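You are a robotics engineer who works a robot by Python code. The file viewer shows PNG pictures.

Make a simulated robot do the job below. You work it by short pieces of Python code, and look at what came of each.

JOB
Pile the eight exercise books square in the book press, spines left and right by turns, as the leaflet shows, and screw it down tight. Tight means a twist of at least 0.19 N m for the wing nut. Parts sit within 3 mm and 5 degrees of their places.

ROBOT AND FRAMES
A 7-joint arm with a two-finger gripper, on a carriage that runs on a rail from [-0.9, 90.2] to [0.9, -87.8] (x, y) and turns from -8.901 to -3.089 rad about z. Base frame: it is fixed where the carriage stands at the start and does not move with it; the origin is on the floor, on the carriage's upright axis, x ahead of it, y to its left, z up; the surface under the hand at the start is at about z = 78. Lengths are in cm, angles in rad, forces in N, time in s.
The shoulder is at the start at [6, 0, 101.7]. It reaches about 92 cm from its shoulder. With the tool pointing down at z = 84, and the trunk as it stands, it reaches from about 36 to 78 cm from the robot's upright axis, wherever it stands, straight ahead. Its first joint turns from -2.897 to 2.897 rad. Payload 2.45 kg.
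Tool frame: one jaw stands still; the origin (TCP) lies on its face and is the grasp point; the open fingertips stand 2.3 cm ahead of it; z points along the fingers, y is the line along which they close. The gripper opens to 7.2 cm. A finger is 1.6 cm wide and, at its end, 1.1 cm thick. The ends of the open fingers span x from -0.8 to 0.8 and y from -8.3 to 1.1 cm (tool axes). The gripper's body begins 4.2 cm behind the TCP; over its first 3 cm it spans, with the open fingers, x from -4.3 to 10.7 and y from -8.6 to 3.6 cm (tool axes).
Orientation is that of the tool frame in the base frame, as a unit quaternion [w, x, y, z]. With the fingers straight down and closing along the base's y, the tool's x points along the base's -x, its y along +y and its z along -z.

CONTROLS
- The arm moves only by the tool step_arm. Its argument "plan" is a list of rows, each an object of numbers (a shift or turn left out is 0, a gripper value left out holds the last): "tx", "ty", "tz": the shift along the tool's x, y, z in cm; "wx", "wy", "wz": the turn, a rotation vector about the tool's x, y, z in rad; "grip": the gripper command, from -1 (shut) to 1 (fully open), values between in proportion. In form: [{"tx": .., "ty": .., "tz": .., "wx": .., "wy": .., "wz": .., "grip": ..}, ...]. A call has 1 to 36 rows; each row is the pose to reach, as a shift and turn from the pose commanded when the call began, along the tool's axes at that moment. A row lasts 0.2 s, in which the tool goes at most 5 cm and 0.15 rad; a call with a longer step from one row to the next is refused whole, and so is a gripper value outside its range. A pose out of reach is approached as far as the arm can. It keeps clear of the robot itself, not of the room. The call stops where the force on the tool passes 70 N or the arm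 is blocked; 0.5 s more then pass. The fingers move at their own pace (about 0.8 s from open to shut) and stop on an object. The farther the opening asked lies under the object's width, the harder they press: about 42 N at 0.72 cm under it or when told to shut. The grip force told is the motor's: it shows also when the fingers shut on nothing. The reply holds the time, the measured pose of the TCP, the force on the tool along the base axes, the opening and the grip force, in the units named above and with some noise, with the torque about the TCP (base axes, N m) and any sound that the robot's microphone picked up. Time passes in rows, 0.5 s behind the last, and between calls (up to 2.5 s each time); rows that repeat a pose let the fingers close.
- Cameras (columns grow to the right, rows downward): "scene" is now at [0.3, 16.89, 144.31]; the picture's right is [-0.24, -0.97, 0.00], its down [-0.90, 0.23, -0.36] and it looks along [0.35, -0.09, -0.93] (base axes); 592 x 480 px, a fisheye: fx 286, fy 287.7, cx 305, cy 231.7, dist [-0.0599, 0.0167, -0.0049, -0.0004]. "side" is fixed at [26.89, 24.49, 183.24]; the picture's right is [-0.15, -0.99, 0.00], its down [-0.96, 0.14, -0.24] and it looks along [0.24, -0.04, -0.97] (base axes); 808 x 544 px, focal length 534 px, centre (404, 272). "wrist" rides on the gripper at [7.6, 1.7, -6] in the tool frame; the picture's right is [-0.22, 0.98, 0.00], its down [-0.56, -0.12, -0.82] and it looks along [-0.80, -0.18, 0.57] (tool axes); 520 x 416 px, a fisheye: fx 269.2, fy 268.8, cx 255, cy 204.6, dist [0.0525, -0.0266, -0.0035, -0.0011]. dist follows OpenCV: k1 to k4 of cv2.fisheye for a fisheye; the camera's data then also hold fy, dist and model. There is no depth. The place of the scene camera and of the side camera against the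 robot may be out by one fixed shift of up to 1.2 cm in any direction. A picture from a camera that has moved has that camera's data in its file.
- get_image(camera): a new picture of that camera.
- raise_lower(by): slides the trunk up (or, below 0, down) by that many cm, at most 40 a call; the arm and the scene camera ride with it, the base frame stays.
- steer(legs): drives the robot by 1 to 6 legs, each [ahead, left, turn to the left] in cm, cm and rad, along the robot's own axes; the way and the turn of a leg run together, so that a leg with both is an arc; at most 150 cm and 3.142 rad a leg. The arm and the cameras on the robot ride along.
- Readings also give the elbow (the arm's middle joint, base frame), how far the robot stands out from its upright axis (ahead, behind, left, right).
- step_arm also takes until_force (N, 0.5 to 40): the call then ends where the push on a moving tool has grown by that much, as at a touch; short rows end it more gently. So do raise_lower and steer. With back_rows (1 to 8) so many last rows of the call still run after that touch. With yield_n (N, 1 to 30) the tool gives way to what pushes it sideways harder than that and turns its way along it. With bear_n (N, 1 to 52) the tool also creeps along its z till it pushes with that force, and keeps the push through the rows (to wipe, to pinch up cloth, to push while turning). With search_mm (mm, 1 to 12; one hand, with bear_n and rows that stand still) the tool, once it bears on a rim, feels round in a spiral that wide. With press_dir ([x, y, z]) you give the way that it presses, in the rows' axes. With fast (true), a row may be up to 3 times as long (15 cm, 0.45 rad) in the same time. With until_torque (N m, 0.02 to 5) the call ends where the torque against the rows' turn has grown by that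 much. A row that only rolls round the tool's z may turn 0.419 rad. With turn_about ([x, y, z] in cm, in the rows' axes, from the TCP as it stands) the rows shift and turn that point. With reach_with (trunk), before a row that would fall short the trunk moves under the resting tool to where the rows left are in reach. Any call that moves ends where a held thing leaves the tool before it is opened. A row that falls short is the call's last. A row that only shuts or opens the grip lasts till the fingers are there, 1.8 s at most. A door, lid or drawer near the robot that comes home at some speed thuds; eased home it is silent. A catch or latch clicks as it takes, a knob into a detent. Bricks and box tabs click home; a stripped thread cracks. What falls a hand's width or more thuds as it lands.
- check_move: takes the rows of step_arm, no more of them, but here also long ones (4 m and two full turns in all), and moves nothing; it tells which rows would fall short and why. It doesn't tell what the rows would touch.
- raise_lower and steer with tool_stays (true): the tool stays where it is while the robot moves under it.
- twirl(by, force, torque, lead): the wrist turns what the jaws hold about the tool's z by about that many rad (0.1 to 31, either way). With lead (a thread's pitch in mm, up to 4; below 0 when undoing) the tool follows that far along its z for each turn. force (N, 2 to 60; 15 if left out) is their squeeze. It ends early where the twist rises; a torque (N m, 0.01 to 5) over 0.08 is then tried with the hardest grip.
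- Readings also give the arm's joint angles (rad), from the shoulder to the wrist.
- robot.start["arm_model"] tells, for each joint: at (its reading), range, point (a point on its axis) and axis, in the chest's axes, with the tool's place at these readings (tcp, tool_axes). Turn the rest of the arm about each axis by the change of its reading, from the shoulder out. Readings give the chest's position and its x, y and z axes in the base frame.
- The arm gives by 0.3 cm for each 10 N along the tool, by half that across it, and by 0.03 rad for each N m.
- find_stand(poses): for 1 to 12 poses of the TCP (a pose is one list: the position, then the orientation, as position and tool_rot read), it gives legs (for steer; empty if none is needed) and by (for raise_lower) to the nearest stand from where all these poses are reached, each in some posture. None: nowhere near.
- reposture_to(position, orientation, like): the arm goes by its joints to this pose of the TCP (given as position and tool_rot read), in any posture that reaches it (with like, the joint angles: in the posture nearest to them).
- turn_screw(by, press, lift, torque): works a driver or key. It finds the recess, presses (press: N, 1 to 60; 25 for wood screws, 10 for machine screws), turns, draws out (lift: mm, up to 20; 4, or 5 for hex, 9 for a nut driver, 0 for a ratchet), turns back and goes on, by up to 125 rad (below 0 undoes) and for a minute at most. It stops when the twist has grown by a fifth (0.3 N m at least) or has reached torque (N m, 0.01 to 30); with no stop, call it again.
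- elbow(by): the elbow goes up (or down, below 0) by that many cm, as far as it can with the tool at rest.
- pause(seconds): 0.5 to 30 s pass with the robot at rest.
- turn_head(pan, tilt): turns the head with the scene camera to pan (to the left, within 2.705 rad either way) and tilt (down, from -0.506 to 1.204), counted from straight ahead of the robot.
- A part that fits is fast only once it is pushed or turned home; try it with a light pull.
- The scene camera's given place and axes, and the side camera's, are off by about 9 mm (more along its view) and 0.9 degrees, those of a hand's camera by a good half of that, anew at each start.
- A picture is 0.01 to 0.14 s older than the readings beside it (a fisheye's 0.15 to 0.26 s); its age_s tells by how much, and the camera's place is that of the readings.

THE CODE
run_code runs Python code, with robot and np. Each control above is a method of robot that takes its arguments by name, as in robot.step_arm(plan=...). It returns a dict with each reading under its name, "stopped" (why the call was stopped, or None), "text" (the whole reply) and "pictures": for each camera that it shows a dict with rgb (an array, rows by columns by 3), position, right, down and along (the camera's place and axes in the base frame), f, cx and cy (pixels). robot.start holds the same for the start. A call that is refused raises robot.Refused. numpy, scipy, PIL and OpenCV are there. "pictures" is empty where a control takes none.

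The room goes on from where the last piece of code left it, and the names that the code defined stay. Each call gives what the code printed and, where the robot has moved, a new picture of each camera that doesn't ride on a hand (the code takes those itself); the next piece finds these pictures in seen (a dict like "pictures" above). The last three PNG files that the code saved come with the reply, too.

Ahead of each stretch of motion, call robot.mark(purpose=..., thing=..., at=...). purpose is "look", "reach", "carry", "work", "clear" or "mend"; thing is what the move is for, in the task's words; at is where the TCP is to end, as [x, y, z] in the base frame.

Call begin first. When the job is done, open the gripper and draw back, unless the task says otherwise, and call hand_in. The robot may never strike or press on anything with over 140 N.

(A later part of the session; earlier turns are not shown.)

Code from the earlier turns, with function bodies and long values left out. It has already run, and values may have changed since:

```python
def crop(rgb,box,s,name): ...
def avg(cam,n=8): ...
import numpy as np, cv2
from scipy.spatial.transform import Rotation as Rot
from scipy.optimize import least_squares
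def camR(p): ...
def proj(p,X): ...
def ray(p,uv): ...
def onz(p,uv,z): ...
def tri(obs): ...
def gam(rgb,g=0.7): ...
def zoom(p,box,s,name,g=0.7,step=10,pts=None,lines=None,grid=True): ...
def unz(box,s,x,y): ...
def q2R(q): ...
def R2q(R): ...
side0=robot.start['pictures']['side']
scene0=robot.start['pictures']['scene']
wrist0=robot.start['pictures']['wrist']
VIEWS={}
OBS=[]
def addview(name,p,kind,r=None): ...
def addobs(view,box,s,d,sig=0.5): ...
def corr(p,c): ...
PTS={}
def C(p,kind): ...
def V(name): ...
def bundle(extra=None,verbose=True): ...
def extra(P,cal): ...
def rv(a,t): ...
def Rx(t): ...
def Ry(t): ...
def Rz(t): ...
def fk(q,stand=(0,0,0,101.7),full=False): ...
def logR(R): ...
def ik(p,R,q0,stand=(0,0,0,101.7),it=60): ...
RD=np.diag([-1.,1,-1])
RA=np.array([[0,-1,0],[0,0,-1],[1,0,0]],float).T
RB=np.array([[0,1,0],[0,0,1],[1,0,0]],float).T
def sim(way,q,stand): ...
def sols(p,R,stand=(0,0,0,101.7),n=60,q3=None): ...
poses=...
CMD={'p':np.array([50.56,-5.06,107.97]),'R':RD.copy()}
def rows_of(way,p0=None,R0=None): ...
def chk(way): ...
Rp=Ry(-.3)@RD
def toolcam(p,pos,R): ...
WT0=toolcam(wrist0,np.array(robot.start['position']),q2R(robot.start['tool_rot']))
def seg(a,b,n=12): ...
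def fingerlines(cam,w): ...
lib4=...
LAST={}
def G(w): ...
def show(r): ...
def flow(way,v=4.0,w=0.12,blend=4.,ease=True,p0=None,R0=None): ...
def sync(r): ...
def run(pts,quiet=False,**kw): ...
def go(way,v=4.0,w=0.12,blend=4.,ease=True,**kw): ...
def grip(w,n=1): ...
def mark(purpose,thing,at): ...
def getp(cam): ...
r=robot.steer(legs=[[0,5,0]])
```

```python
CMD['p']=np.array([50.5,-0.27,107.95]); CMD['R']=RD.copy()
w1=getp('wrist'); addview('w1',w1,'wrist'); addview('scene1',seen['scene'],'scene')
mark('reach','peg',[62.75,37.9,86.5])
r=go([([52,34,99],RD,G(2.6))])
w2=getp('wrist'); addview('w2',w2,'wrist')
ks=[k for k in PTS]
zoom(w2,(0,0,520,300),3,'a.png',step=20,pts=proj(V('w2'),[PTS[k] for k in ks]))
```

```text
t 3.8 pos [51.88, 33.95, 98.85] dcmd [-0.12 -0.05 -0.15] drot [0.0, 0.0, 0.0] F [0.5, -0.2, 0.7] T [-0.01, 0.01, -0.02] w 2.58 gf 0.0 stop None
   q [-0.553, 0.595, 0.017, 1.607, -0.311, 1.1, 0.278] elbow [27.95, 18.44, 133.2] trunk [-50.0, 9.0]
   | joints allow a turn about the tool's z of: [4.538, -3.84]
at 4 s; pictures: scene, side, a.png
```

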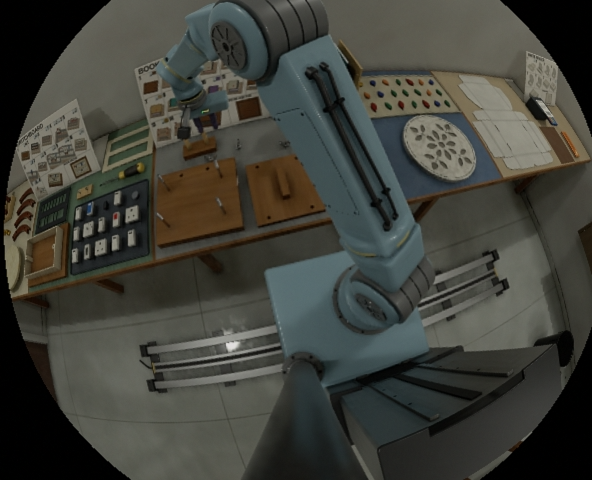

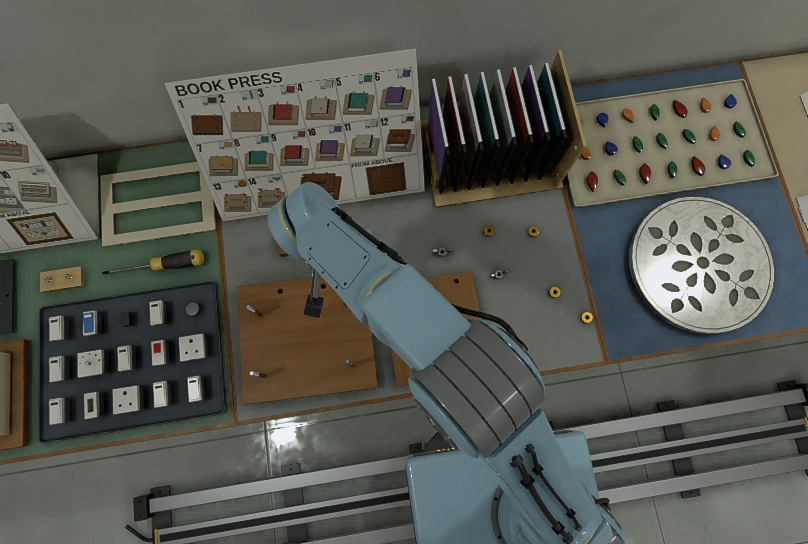

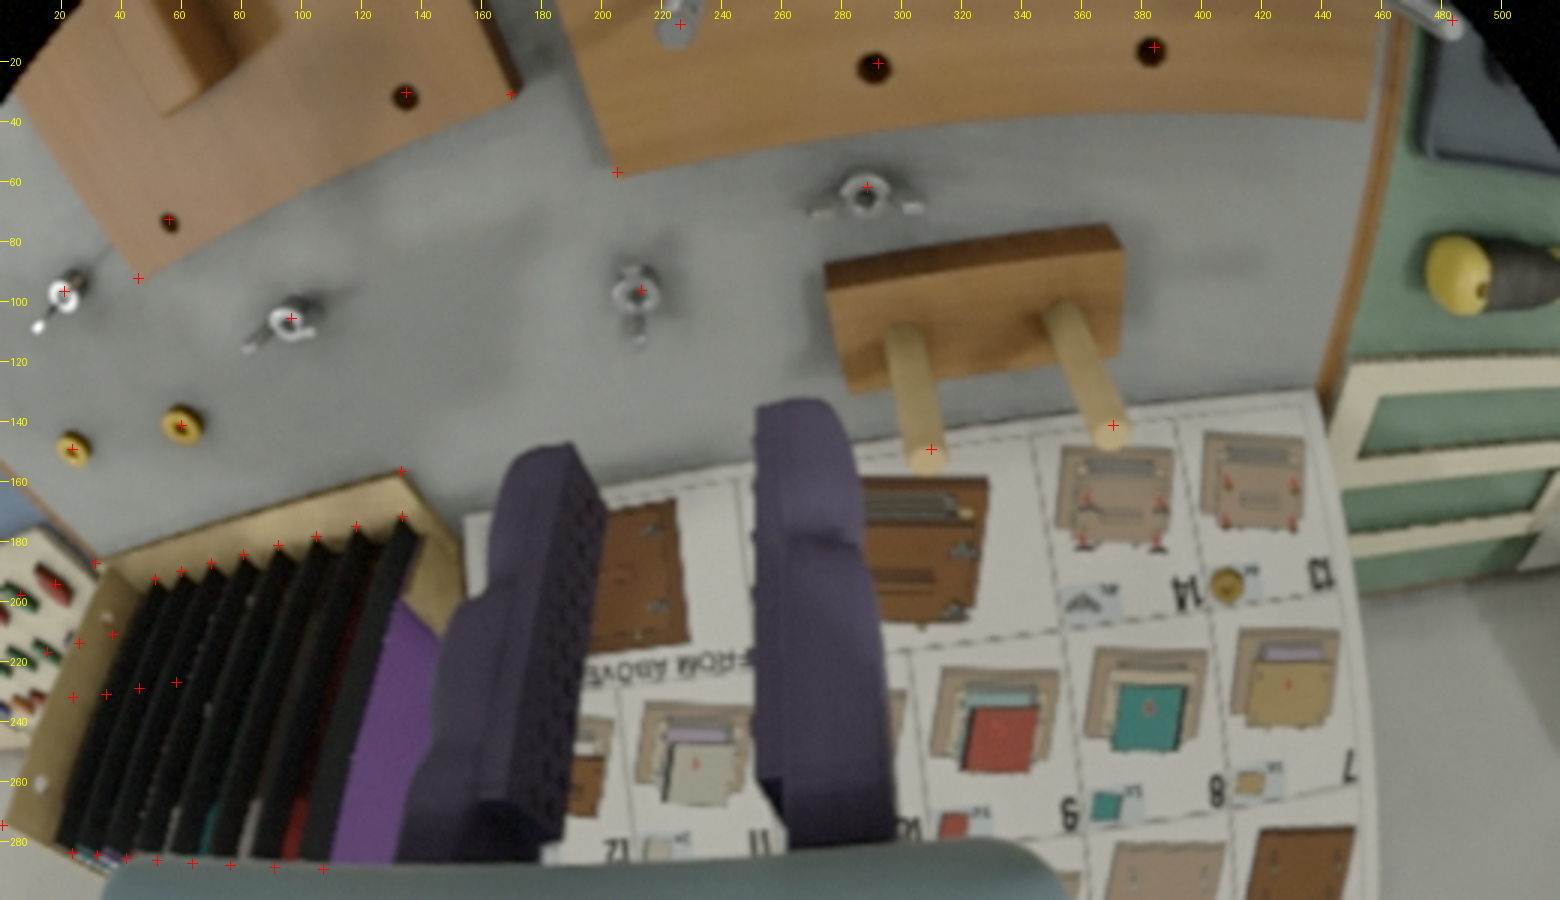

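```python
addobs('w2',(0,0),3,dict(HR=(874,68),HL=(1151,51),bBR=(617,177),bBL=(1364,120),T1=(405,97),T2=(169,222),tc1=(511,97),tc2=(139,281),N1=(867,196),N2=(636,295),N3=(289,323),N4=(64,296),W1=(182,425),W2=(73,449),PR=(927,459),PL=(1111,434),rtBR=(676,31),rtBL=(1452,28),kFL=(400,473),s1=(402,520),s2=(356,530),s3=(316,539),s4=(278,548),s5=(243,558),s6=(211,567),s7=(182,574),s8=(155,583)),sig=0.6)
s=bundle(extra)
for k in ['HL','HR','PL','PR','rtBL','rtBR','rtFL','rtFR','bBL','bBR','bFL','bFR','W1','N1','n1','n8','f1','s1','T1']: print(k,PTS[k])
zoom(w2,(280,120,470,330),7,'a.png',step=20)
zoom(w1,(200,0,520,300),4.5,'b.png',step=20,pts=proj(V('w1'),list(PTS.values())))
```

```text
rms 0.20306147711784386
side [-0.5  -0.08  0.89 -0.    0.   -0.  ]
scene [ 0.24 -1.12 -1.82 -0.01 -0.01 -0.  ]
wrist [-0.03 -0.11 -0.04  0.   -0.   -0.  ]
big []
HL [52.24 45.68 80.71]
HR [52.   37.28 80.71]
PL [62.61 42.96 86.45]
PR [62.66 36.93 86.45]
rtBL [48.24 49.89 89.06]
rtBR [47.76 33.34 89.08]
rtFL [36.59 50.25 89.06]
rtFR [36.11 33.68 89.07]
bBL [54.52 53.98 80.58]
bBR [53.74 28.94 80.7 ]
bFL [31.97 54.55 80.7 ]
bFR [31.21 29.43 80.7 ]
W1 [59.16  2.66 78.06]
N1 [57.25 36.45 78.49]
n1 [69.86 10.99 96.67]
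n8 [69.9  -9.96 96.67]
f1 [83.45 11.21 96.68]
s1 [68.53 11.12 78.49]
T1 [49.22 22.89 79.19]
at 4 s; pictures: a.png, b.png
```

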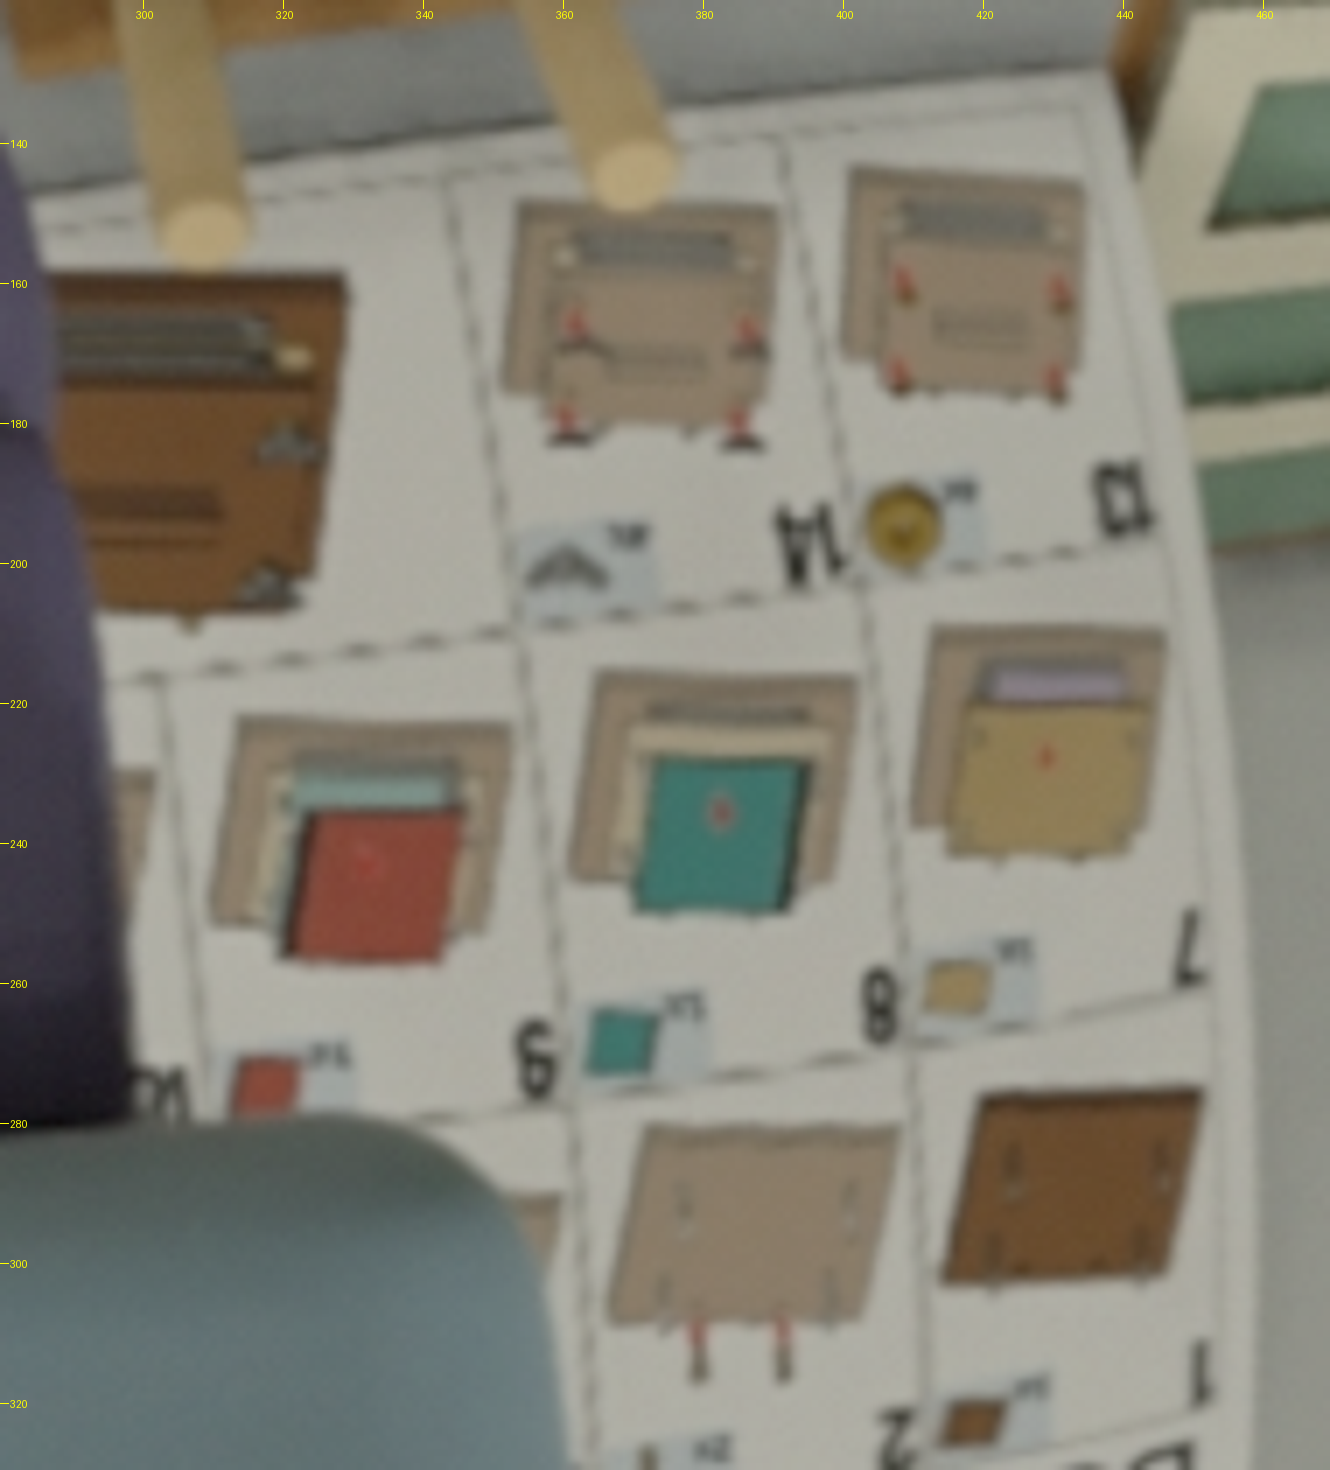

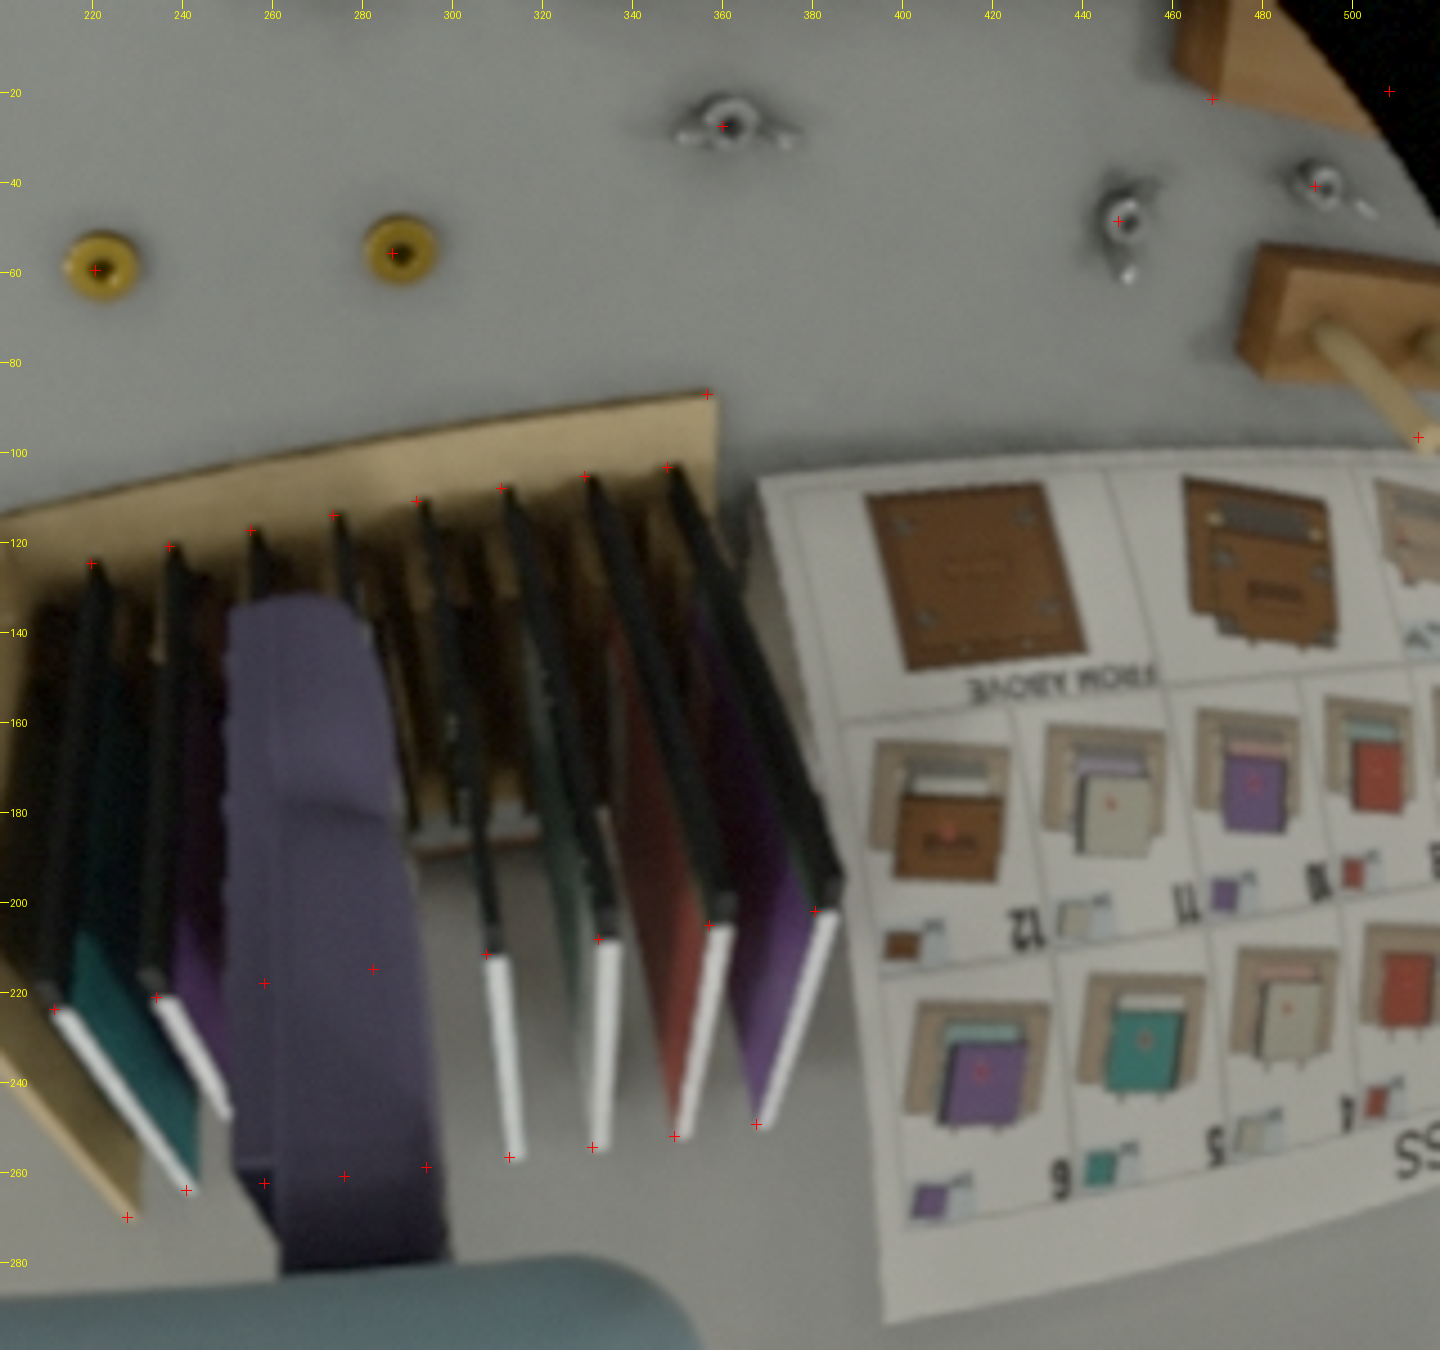

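```python
print(w0:=wrist0['position'],w1['position'],w2['position'])
print(np.array(w1['position'])-[50.45,-0.38,107.91], np.array(w2['position'])-[51.88,33.95,98.85])
print(fk([0.028, 0.286, -0.108, 1.827, -0.297, 1.208, -0.482],(-0.05,4.89,0,101.7))[0], fk(r['joint angles'],(-0.05,4.89,0,101.7))[0])
print([getp('wrist')['position'] for _ in range(3)])
print([robot.check_move(plan=[dict(tx=0)]).keys()])
print(np.round(w2['right'],4).tolist(),np.round(w2['along'],4).tolist(), np.round(w1['along'],4).tolist(), np.round(wrist0['along'],4).tolist())
print(VIEWS['scene1']['p']['position'],seen['scene']['position'],scene0['position'])
```

```text
[ 42.96  -3.45 113.9 ] [ 42.8    1.63 114.01] [ 44.27  35.77 104.95]
[-7.65  2.01  6.1 ] [-7.61  1.82  6.1 ]
[ 50.52  -0.26 108.02] [51.88 33.94 98.98]
[array([ 44.27,  35.77, 104.95]), array([ 44.27,  35.77, 104.95]), array([ 44.27,  35.77, 104.95])]
[dict_keys(['stopped', 'text', 'every row is in reach', 'pictures'])]
[0.2189, 0.9758, -0.0004] [0.7995, -0.1795, -0.5732] [0.8, -0.1772, -0.5733] [0.7994, -0.1782, -0.5737]
[  0.24  21.74 144.31] [  0.2   21.74 144.31] [  0.3   16.89 144.31]
at 4 s; pictures: scene, side
```

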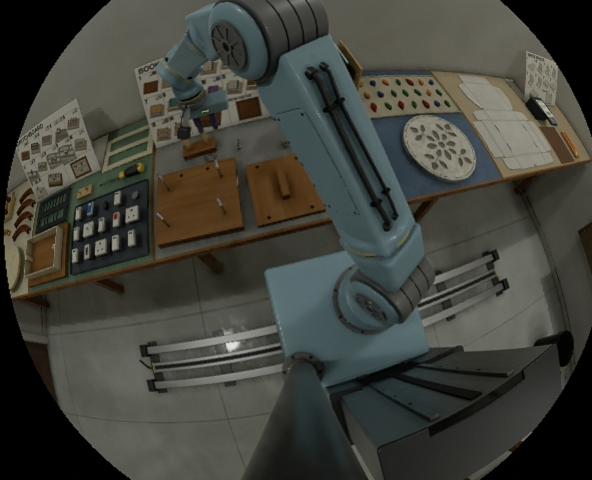

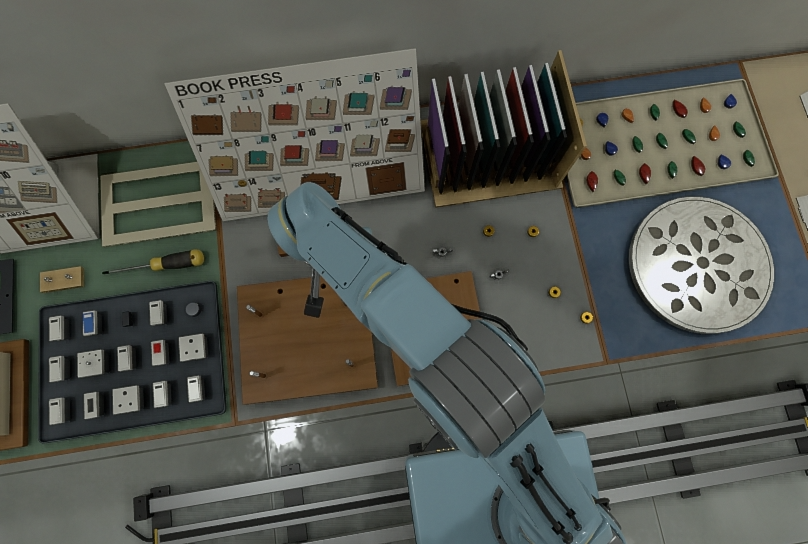

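```python
lib5=r'''
STAND=[-0.05,4.87,0,101.7]
WN=dict(WT0); WN['position']=np.array([7.6,1.7,-6.0]); WN['right']=np.array([-0.2179,0.976,0.0]); WN['down']=np.array([-0.5597,-0.1249,-0.8192]); WN['along']=np.array([-0.7996,-0.1783,0.5734])
WN['right'],WN['down'],WN['along']=camR(WN); WN.pop('rgb',None)
def pose_est(r,p=None,stand=None,verbose=False):
    st=list(STAND if stand is None else stand); st[3]=101.7+(9.0-r['trunk travel left (down, up)'][1])
    pf,Rf=fk(r['joint angles'],st); ps=[pf,np.array(r['position'])]; ws=[1.,1.]; Rs=[Rf]
    if p is not None:
        Rc=camR(p).T@camR(WN); Rs+=[Rc,Rc]
    R=Rot.from_matrix(np.array(Rs)).mean().as_matrix()
    if p is not None: ps.append(np.array(p['position'])-R@WN['position']); ws.append(1.)
    P=np.average(ps,0,ws)
    if verbose: print('   est',np.round(P,2),'spread',np.round(np.array(ps)-P,2).tolist(),'rot-cmd',np.round(logR(R@CMD['R'].T),4).tolist(),'fk-cam',np.round(logR(Rs[0]@Rs[-1].T),4).tolist())
    return P,R
def mkview(p,P,R):
    q=dict(p); q['position']=P+R@WN['position']
    for k in ('right','down','along'): q[k]=R@WN[k]
    q['P']=P; q['R']=R
    return q
def snap(name,r=None):
    r=LAST['r'] if r is None else r
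    p=getp('wrist'); P,R=pose_est(r,p,verbose=True); q=mkview(p,P,R); q['w']=r['gripper_width']; addview(name,q,'wrist'); return q
def WT(): return C(WN,'wrist')
'''
open('lib5.py','w').write(lib5); exec(lib5)
P,R=pose_est(robot.start,wrist0,stand=[0,0,0,101.7],verbose=True); addview('w0',mkview(wrist0,P,R),'wrist')
P,R=pose_est(r,w2,verbose=True); addview('w2',mkview(w2,P,R),'wrist')
s=bundle(extra)
print(PTS['PR'],PTS['PL'])
r=go([([61,37.3,93],RD),([PTS['PR'][0],PTS['PR'][1]+0.95,89.8],RD)])
w3=snap('w3')
zoom(w3,(130,0,450,260),4.5,'a.png',step=20,pts=proj(V('w3'),list(PTS.values())),lines=fingerlines(WT(),2.6))
```

```text
est [ 50.57  -5.09 107.96] spread [[0.01, 0.02, 0.05], [-0.01, 0.03, 0.01], [-0.0, -0.05, -0.06]] rot-cmd [-0.0001, -0.0004, 0.0009] fk-cam [0.0004, -0.0024, 0.0014]
   est [51.88 33.98 98.93] spread [[0.0, -0.05, 0.05], [0.0, -0.03, -0.08], [-0.01, 0.08, 0.03]] rot-cmd [-0.0006, -0.0004, -0.0009] fk-cam [-0.0005, -0.0007, 0.0006]
rms 0.20265159212155667
side [-0.56 -0.07  1.1  -0.   -0.   -0.  ]
scene [ 0.21 -1.17 -1.69 -0.01 -0.01 -0.  ]
wrist [-0.04 -0.1  -0.06  0.   -0.   -0.  ]
big []
[62.59 36.82 86.51] [62.53 42.83 86.5 ]
t 5.4 pos [62.46, 37.89, 89.69] dcmd [-0.13  0.12 -0.11] drot [0.0, 0.002, 0.0] F [0.8, 0.7, 0.2] T [-0.02, 0.0, 0.01] w 2.58 gf 0.1 stop None
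   q [-0.524, 0.974, 0.01, 1.136, -0.344, 1.211, 0.201] elbow [36.71, 22.85, 121.24] trunk [-50.0, 9.0]
   | joints allow a turn about the tool's z of: [4.189, -3.491]
   est [62.46 37.91 89.76] spread [[0.07, 0.01, 0.08], [0.0, -0.02, -0.07], [-0.07, 0.01, -0.01]] rot-cmd [-0.0006, 0.0011, -0.0001] fk-cam [0.0005, -0.0033, 0.0014]
at 5 s; pictures: scene, side, a.png
```

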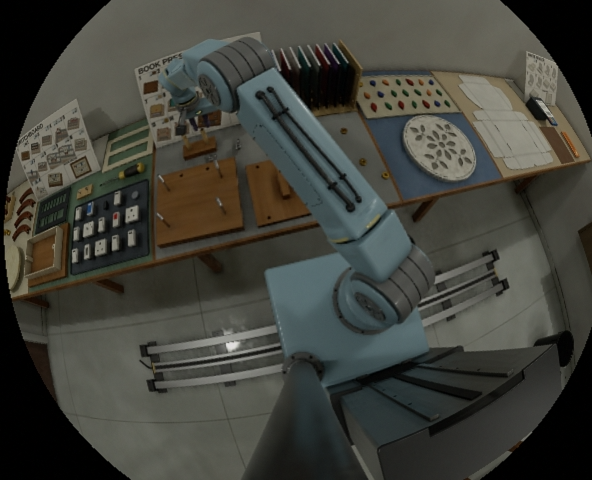

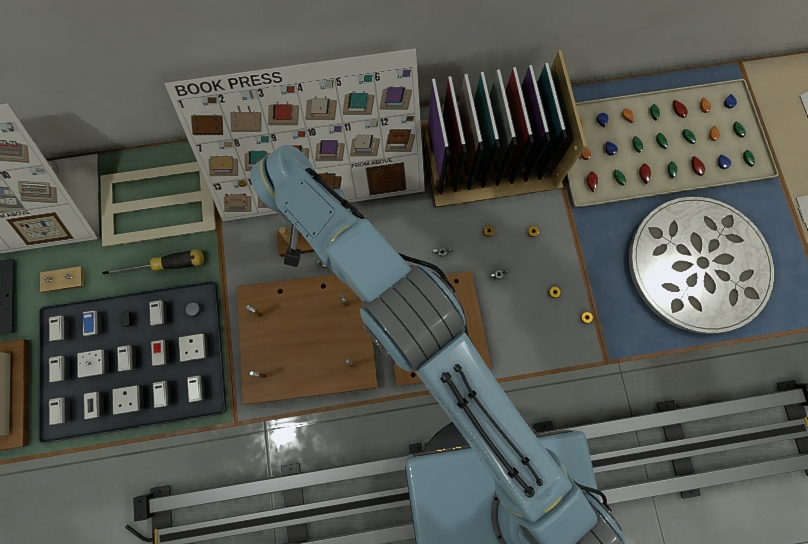

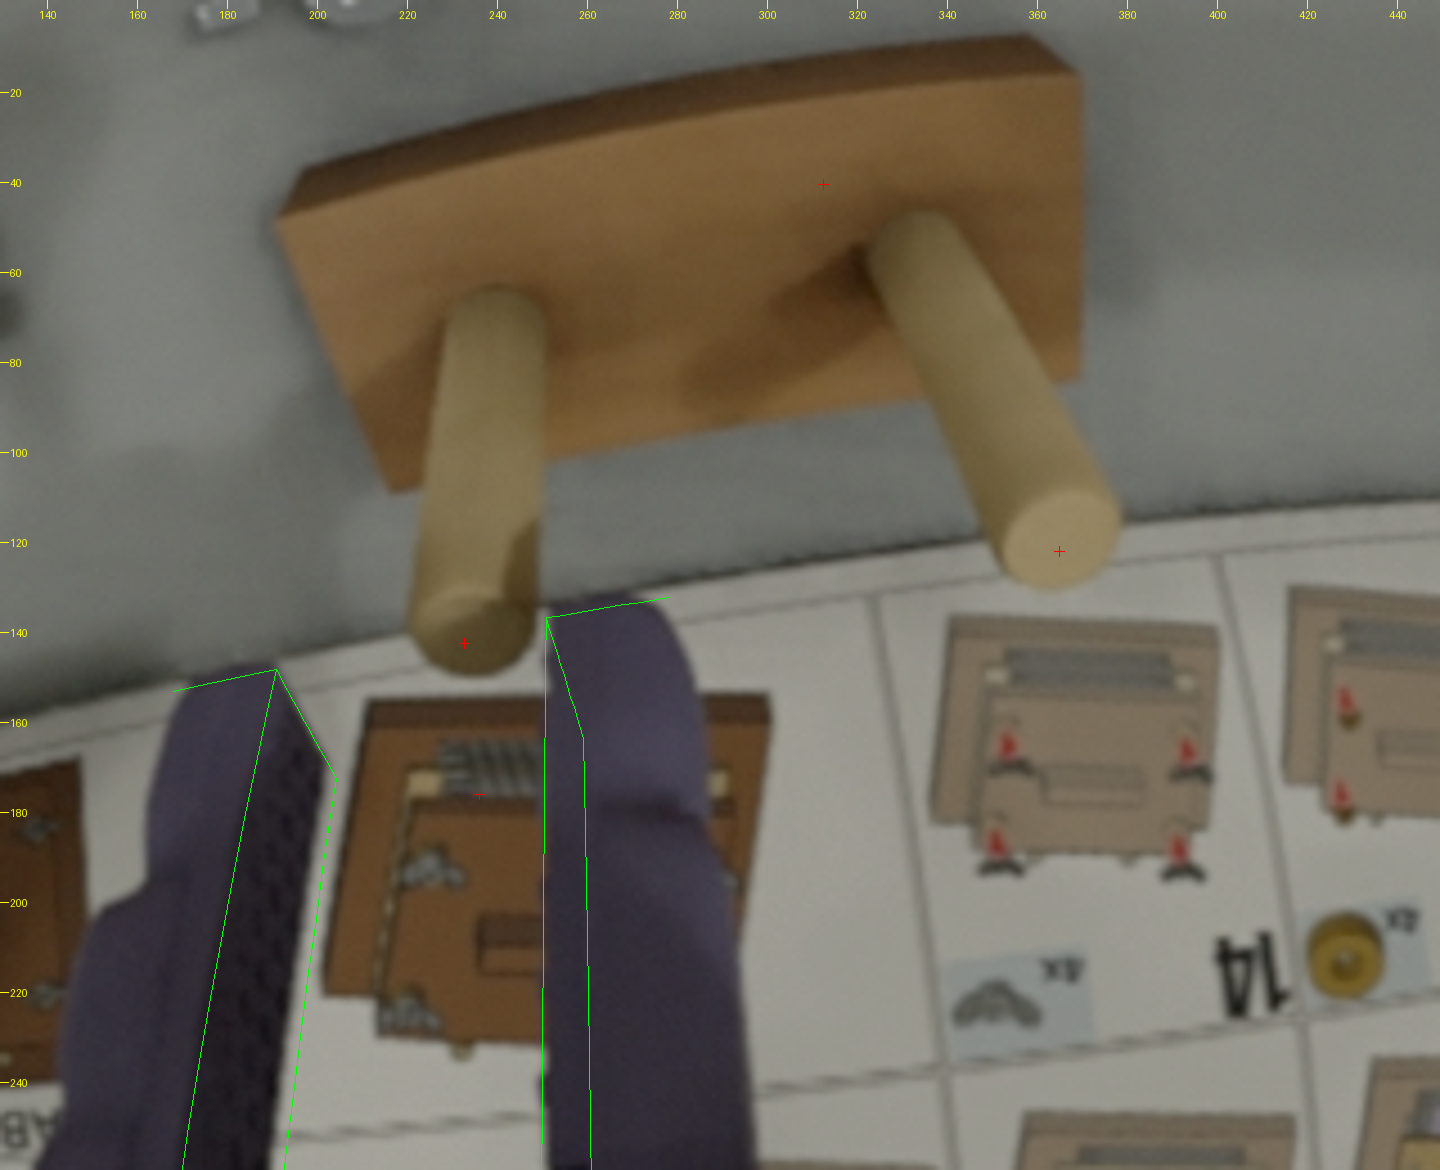

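```python
addobs('w3',(130,0),4.5,dict(PR=(473,629),PL=(1062,539)),sig=0.7)
s=bundle(extra); print(PTS['PR'],PTS['PL'],PTS['HR'],PTS['HL'])
def rebase(q):   # make the bookkeeping pose equal the estimated true pose
    CMD['p']=q['P'].copy()
rebase(w3)
tgt=[PTS['PR'][0],PTS['PR'][1]+0.70,86.9]
mark('reach','peg',tgt)
r=run(flow([(tgt,RD)],v=2.5,blend=2)+[(np.array(tgt),RD,G(0.3))])
w4=snap('w4')
zoom(w4,(130,0,450,260),4.5,'a.png',step=20,pts=proj(V('w4'),[PTS['PR'],PTS['PL']]),lines=fingerlines(WT(),r['gripper_width']))
```

```text
rms 0.20533790374509264
side [-0.59 -0.17  1.07  0.   -0.   -0.  ]
scene [ 0.21 -1.17 -1.74 -0.01 -0.01 -0.  ]
wrist [-0.04 -0.11 -0.07  0.   -0.   -0.  ]
big []
[62.57 36.89 86.33] [62.5  42.89 86.34] [51.87 37.18 80.71] [52.09 45.56 80.71]
t 7.1 pos [62.63, 37.45, 86.87] dcmd [ 0.06 -0.14 -0.03] drot [0.0, 0.0, 0.0] F [-0.1, 0.1, -0.3] T [-0.02, -0.03, -0.05] w 1.26 gf 39.3 stop None
   q [-0.515, 1.011, 0.012, 1.157, -0.325, 1.143, 0.218] elbow [37.84, 22.78, 119.91] trunk [-50.0, 9.0]
   | joints allow a turn about the tool's z of: [4.189, -3.491]
   est [62.63 37.43 86.84] spread [[0.02, -0.06, -0.04], [0.0, 0.02, 0.03], [-0.02, 0.04, 0.02]] rot-cmd [-0.0008, 0.0006, 0.0] fk-cam [-0.0012, -0.0001, -0.0001]
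at 7 s; pictures: scene, side, a.png
```

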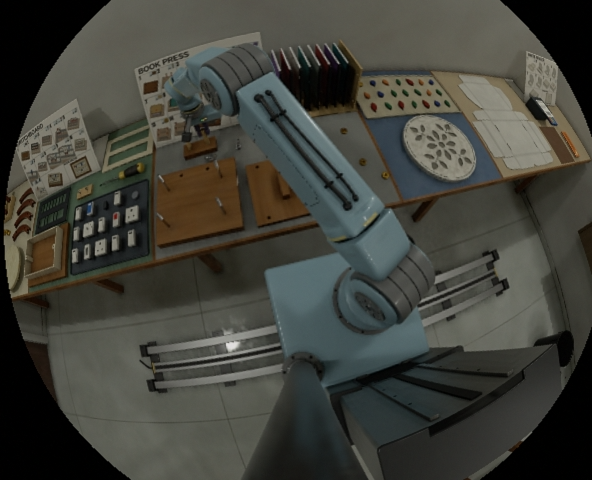

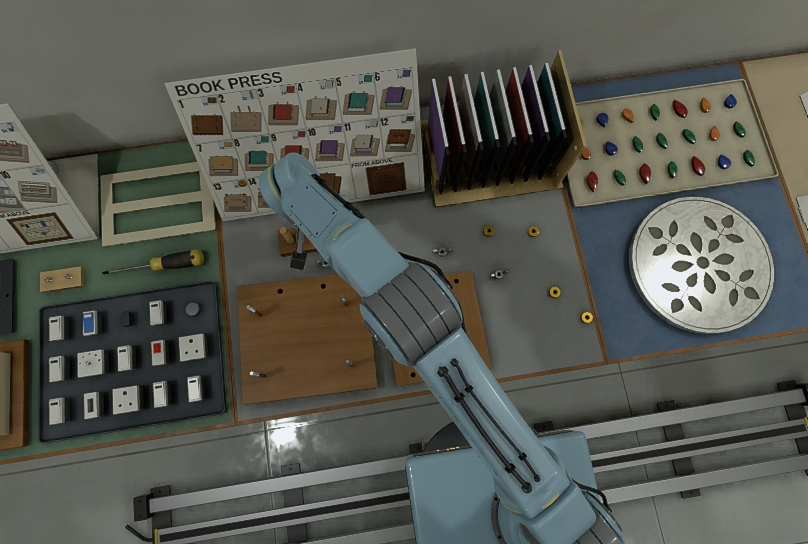

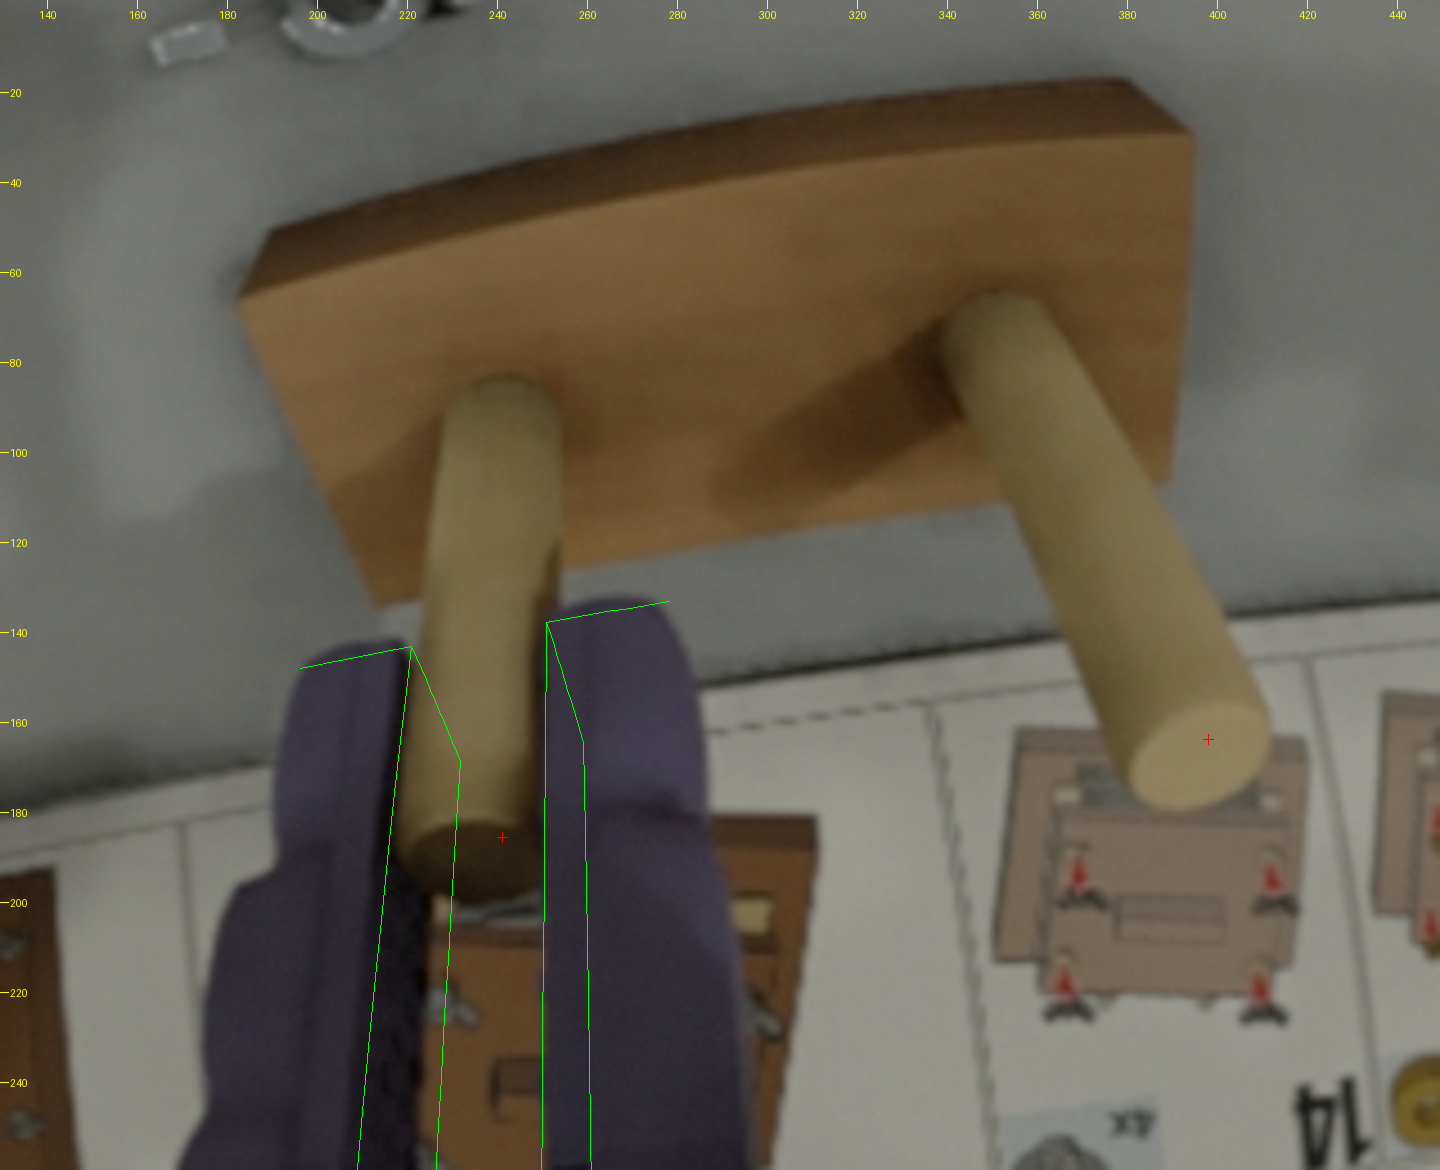

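```python
addobs('w4',(130,0),4.5,dict(PL=(1199,755)),sig=0.7)
H=PTS['HR']
mark('carry','peg',[H[0],H[1]+.65,87.7])
c=CMD['p']
r=go([(c+[0,0,3.0],RD,None,2.),(c+[-1,0,5.5],RD),([H[0]+1.5,H[1]+.65,92.6],RD),([H[0],H[1]+.68,91.3],RD)],blend=2.5)
w5=snap('w5')
zoom(w5,(100,0,480,260),4,'a.png',step=20,pts=proj(V('w5'),[PTS[k] for k in('HR','HL','rtBR','rtBL','bBR','bBL','N1','N2','PL')]))
```

```text
t 9.0 pos [52.03, 37.76, 91.37] dcmd [ 0.16 -0.1   0.07] drot [0.0, 0.0, -0.002] F [0.1, 0.0, -0.9] T [-0.02, -0.02, 0.02] w 1.26 gf 39.2 stop None
   q [-0.611, 0.747, 0.014, 1.576, -0.265, 0.956, 0.375] elbow [30.89, 22.23, 128.93] trunk [-50.0, 9.0]
   | joints allow a turn about the tool's z of: [4.538, -3.84]
   est [52.02 37.76 91.37] spread [[0.03, 0.05, 0.0], [0.01, -0.0, -0.0], [-0.04, -0.04, -0.0]] rot-cmd [0.0009, 0.001, 0.0004] fk-cam [-0.0006, 0.0004, 0.0003]
at 9 s; pictures: scene, side, a.png
```

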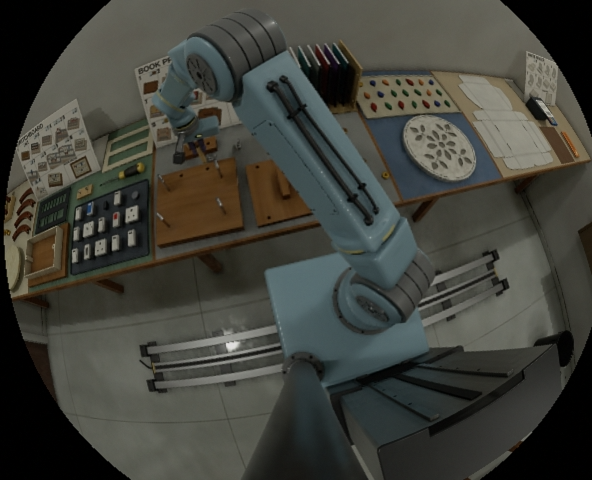

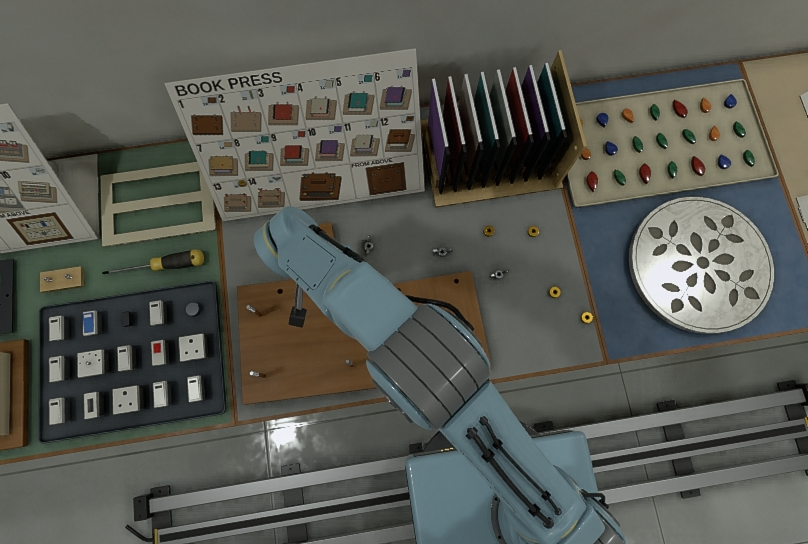

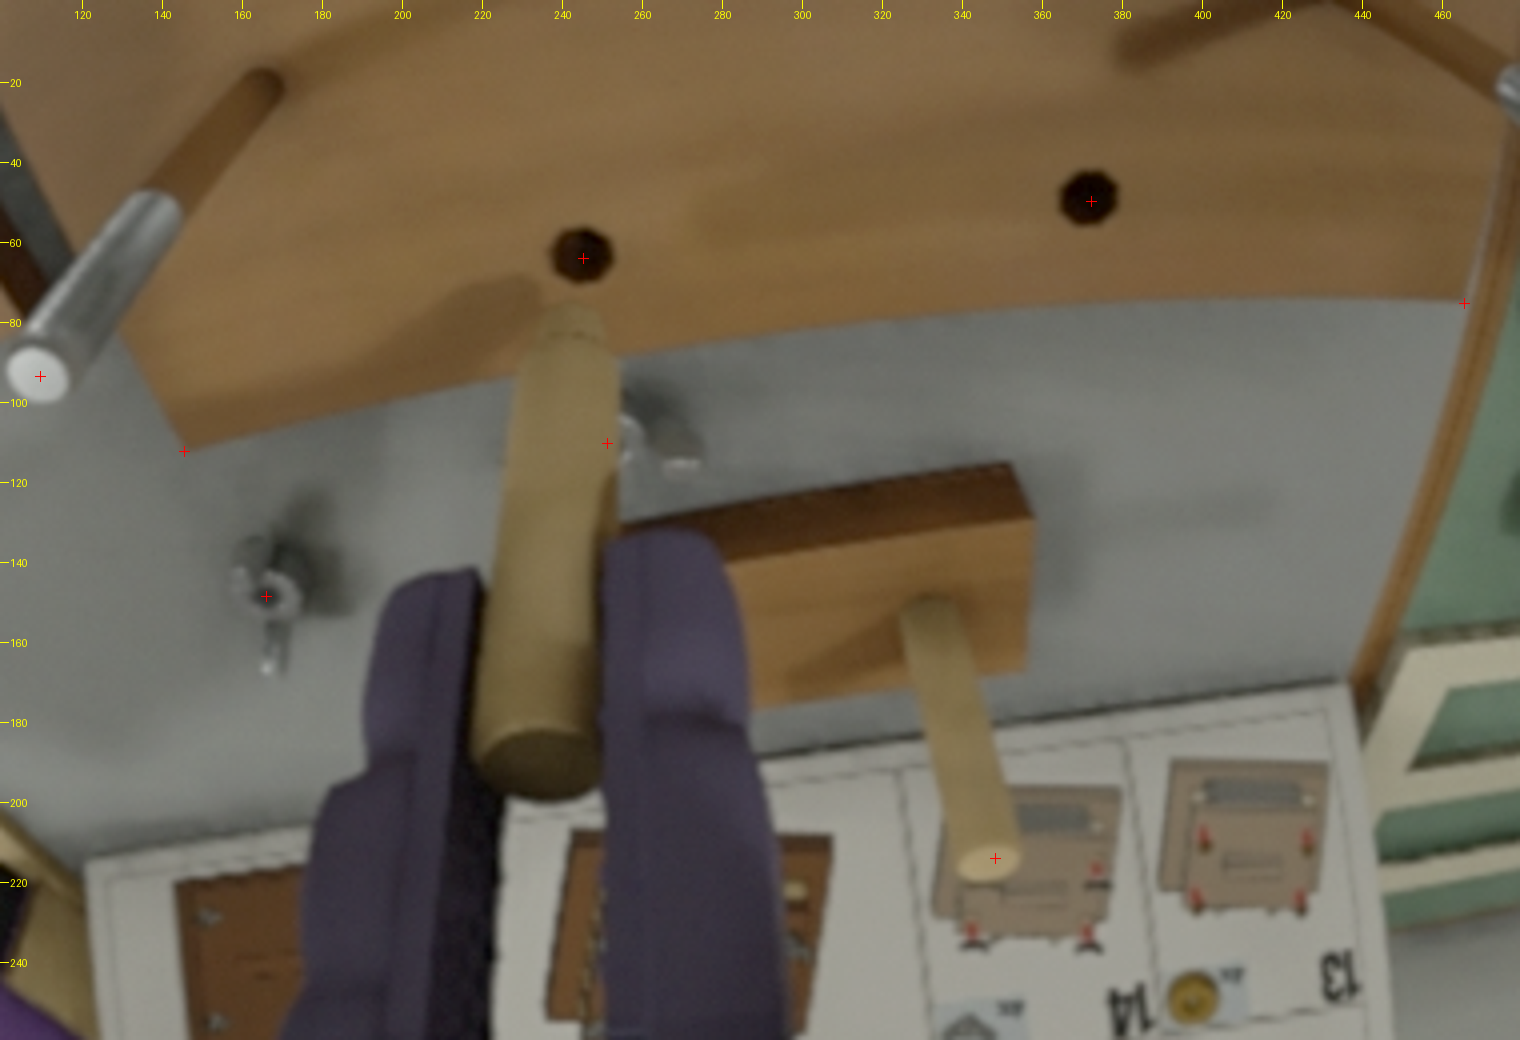

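```python
lib2=open('lib2.py').read().replace('[.04,.04,.04,.001,.001,.001]','[.055,.055,.055,.0008,.0008,.0008]').replace('VIEWS={}; OBS=[]','').replace("CAL={'side':np.zeros(6),'scene':np.zeros(6),'wrist':np.zeros(6)}",'').replace('PTS={}','')
exec(lib2)
addobs('w5',(100,0),4,dict(HR=(582,255),HL=(1088,198),rtBR=(37,375),bBR=(185,451),bBL=(1468,301),N2=(267,596),PL=(988,862),rbBR=(262,88)),sig=0.6)
s=bundle(extra)
for k in ['HL','HR','PL','rtBL','rtBR','rtFL','rtFR']: print(k,PTS[k])
def circ(c,r,n=25,R=np.eye(3)):
    a=np.linspace(0,2*np.pi,n); return np.array(c)+(R@np.c_[r*np.cos(a),r*np.sin(a),0*a].T).T
def local(view,names):   # per-view pose from known points
    q=V(view); os_=[o for o in OBS if o[0]==view and o[1] in PTS and (names is None or o[1] in names)]
    f=lambda c:np.r_[((proj(corr(q,c),[PTS[o[1]] for o in os_])-np.array([o[2] for o in os_]))/.5).ravel(),c/np.array([.055]*3+[.0008]*3)]
    c=least_squares(f,np.zeros(6)).x; return corr(q,c),camR(q).T@c[:3]
q,d=local('w5',None); print('pose corr',d)
wt=WT()
L=[proj(wt,circ([0.06,-.635,z],r_)) for z,r_ in((0.55,.635),(7.0,.635),(8.3,.48))]+[proj(wt,seg([0.06,-.635,0],[0.06,-.635,10.7]))]+[proj(q,circ(PTS['HR'],.52))]
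zoom(w5,(190,40,300,220),7,'a.png',step=10,lines=L)
```

```text
rms 0.2127917032976376
side [-0.6  -0.09  1.08 -0.   -0.   -0.  ]
scene [ 0.24 -1.15 -1.71 -0.01 -0.01  0.  ]
wrist [-0.04 -0.1  -0.06  0.   -0.   -0.  ]
big []
HL [52.13 45.55 80.66]
HR [51.92 37.17 80.66]
PL [62.45 42.78 86.5 ]
rtBL [48.13 49.75 89.06]
rtBR [47.7  33.23 89.08]
rtFL [36.51 50.08 89.06]
rtFR [36.07 33.56 89.07]
pose corr [0.02 0.02 0.01]
at 9 s; pictures: a.png
```

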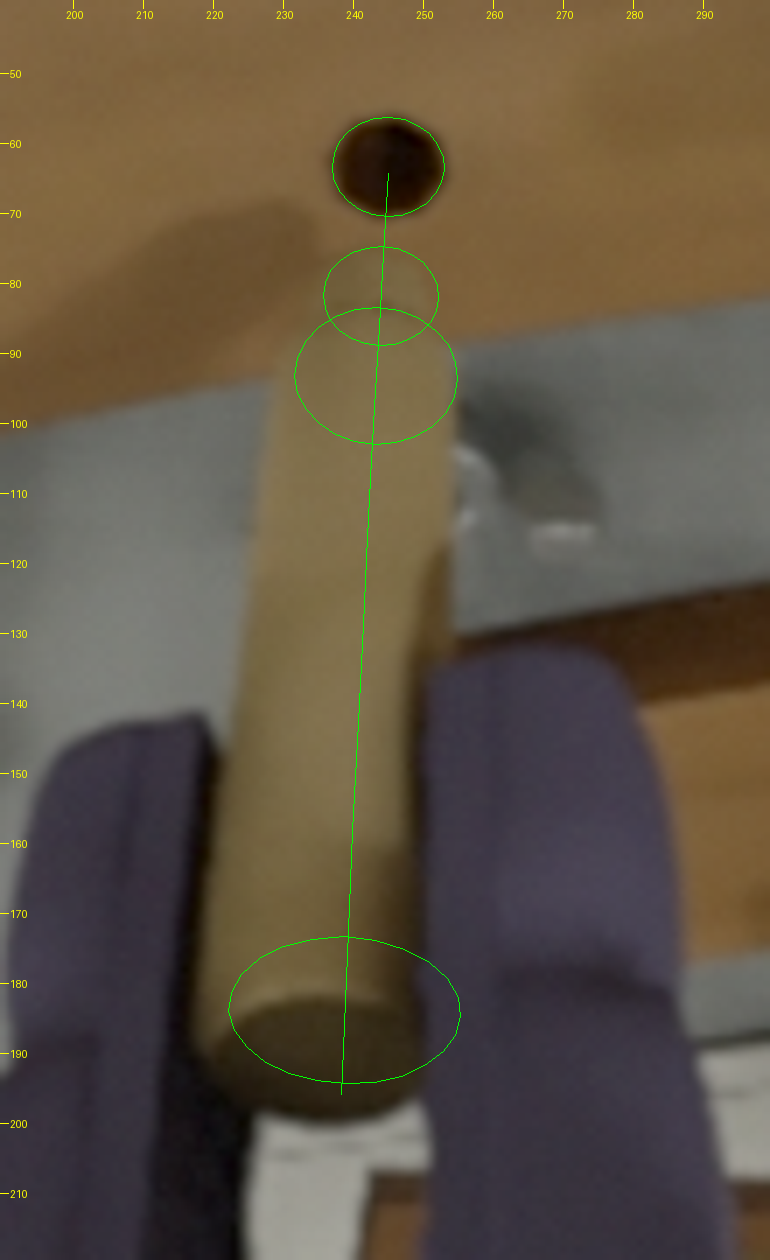

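```python
rebase(w5); c=CMD['p'].copy()
mark('carry','peg',[c[0],c[1]+.12,87.6])
r=run([(c+[0,.12,-1.2],RD),(c+[0,.12,-2.2],RD),(c+[0,.12,-3.0],RD),(c+[0,.12,-3.6],RD),(c+[0,.12,-4.1],RD)],until_force=7)
w6=snap('w6')
zoom(w6,(190,40,300,220),7,'a.png',step=10)
```

```text
t 10.9 pos [52.02, 37.89, 88.9] dcmd [-0.    0.13 -2.47] drot [-0.002, 0.0, 0.0] F [1.6, -0.9, -1.5] T [-0.06, 0.02, -0.02] w 1.26 gf 39.9 stop stopped in row 4: the force on the tool changed by as much as was asked; the commanded pose now lies on the row's line, as far along as the tool got
   q [-0.614, 0.787, 0.012, 1.585, -0.251, 0.901, 0.398] elbow [31.49, 23.08, 127.58] trunk [-50.0, 9.0]
   | joints allow a turn about the tool's z of: [4.538, -3.84]
   | stopped in row 4: the force on the tool changed by as much as was asked; the commanded pose now lies on the row's line, as far along as the tool got
   est [52.04 37.91 88.92] spread [[0.0, -0.03, -0.04], [-0.02, -0.02, -0.02], [0.02, 0.05, 0.06]] rot-cmd [-0.0011, 0.0003, -0.0017] fk-cam [0.0003, 0.003, -0.0021]
at 11 s; pictures: scene, side, a.png
```

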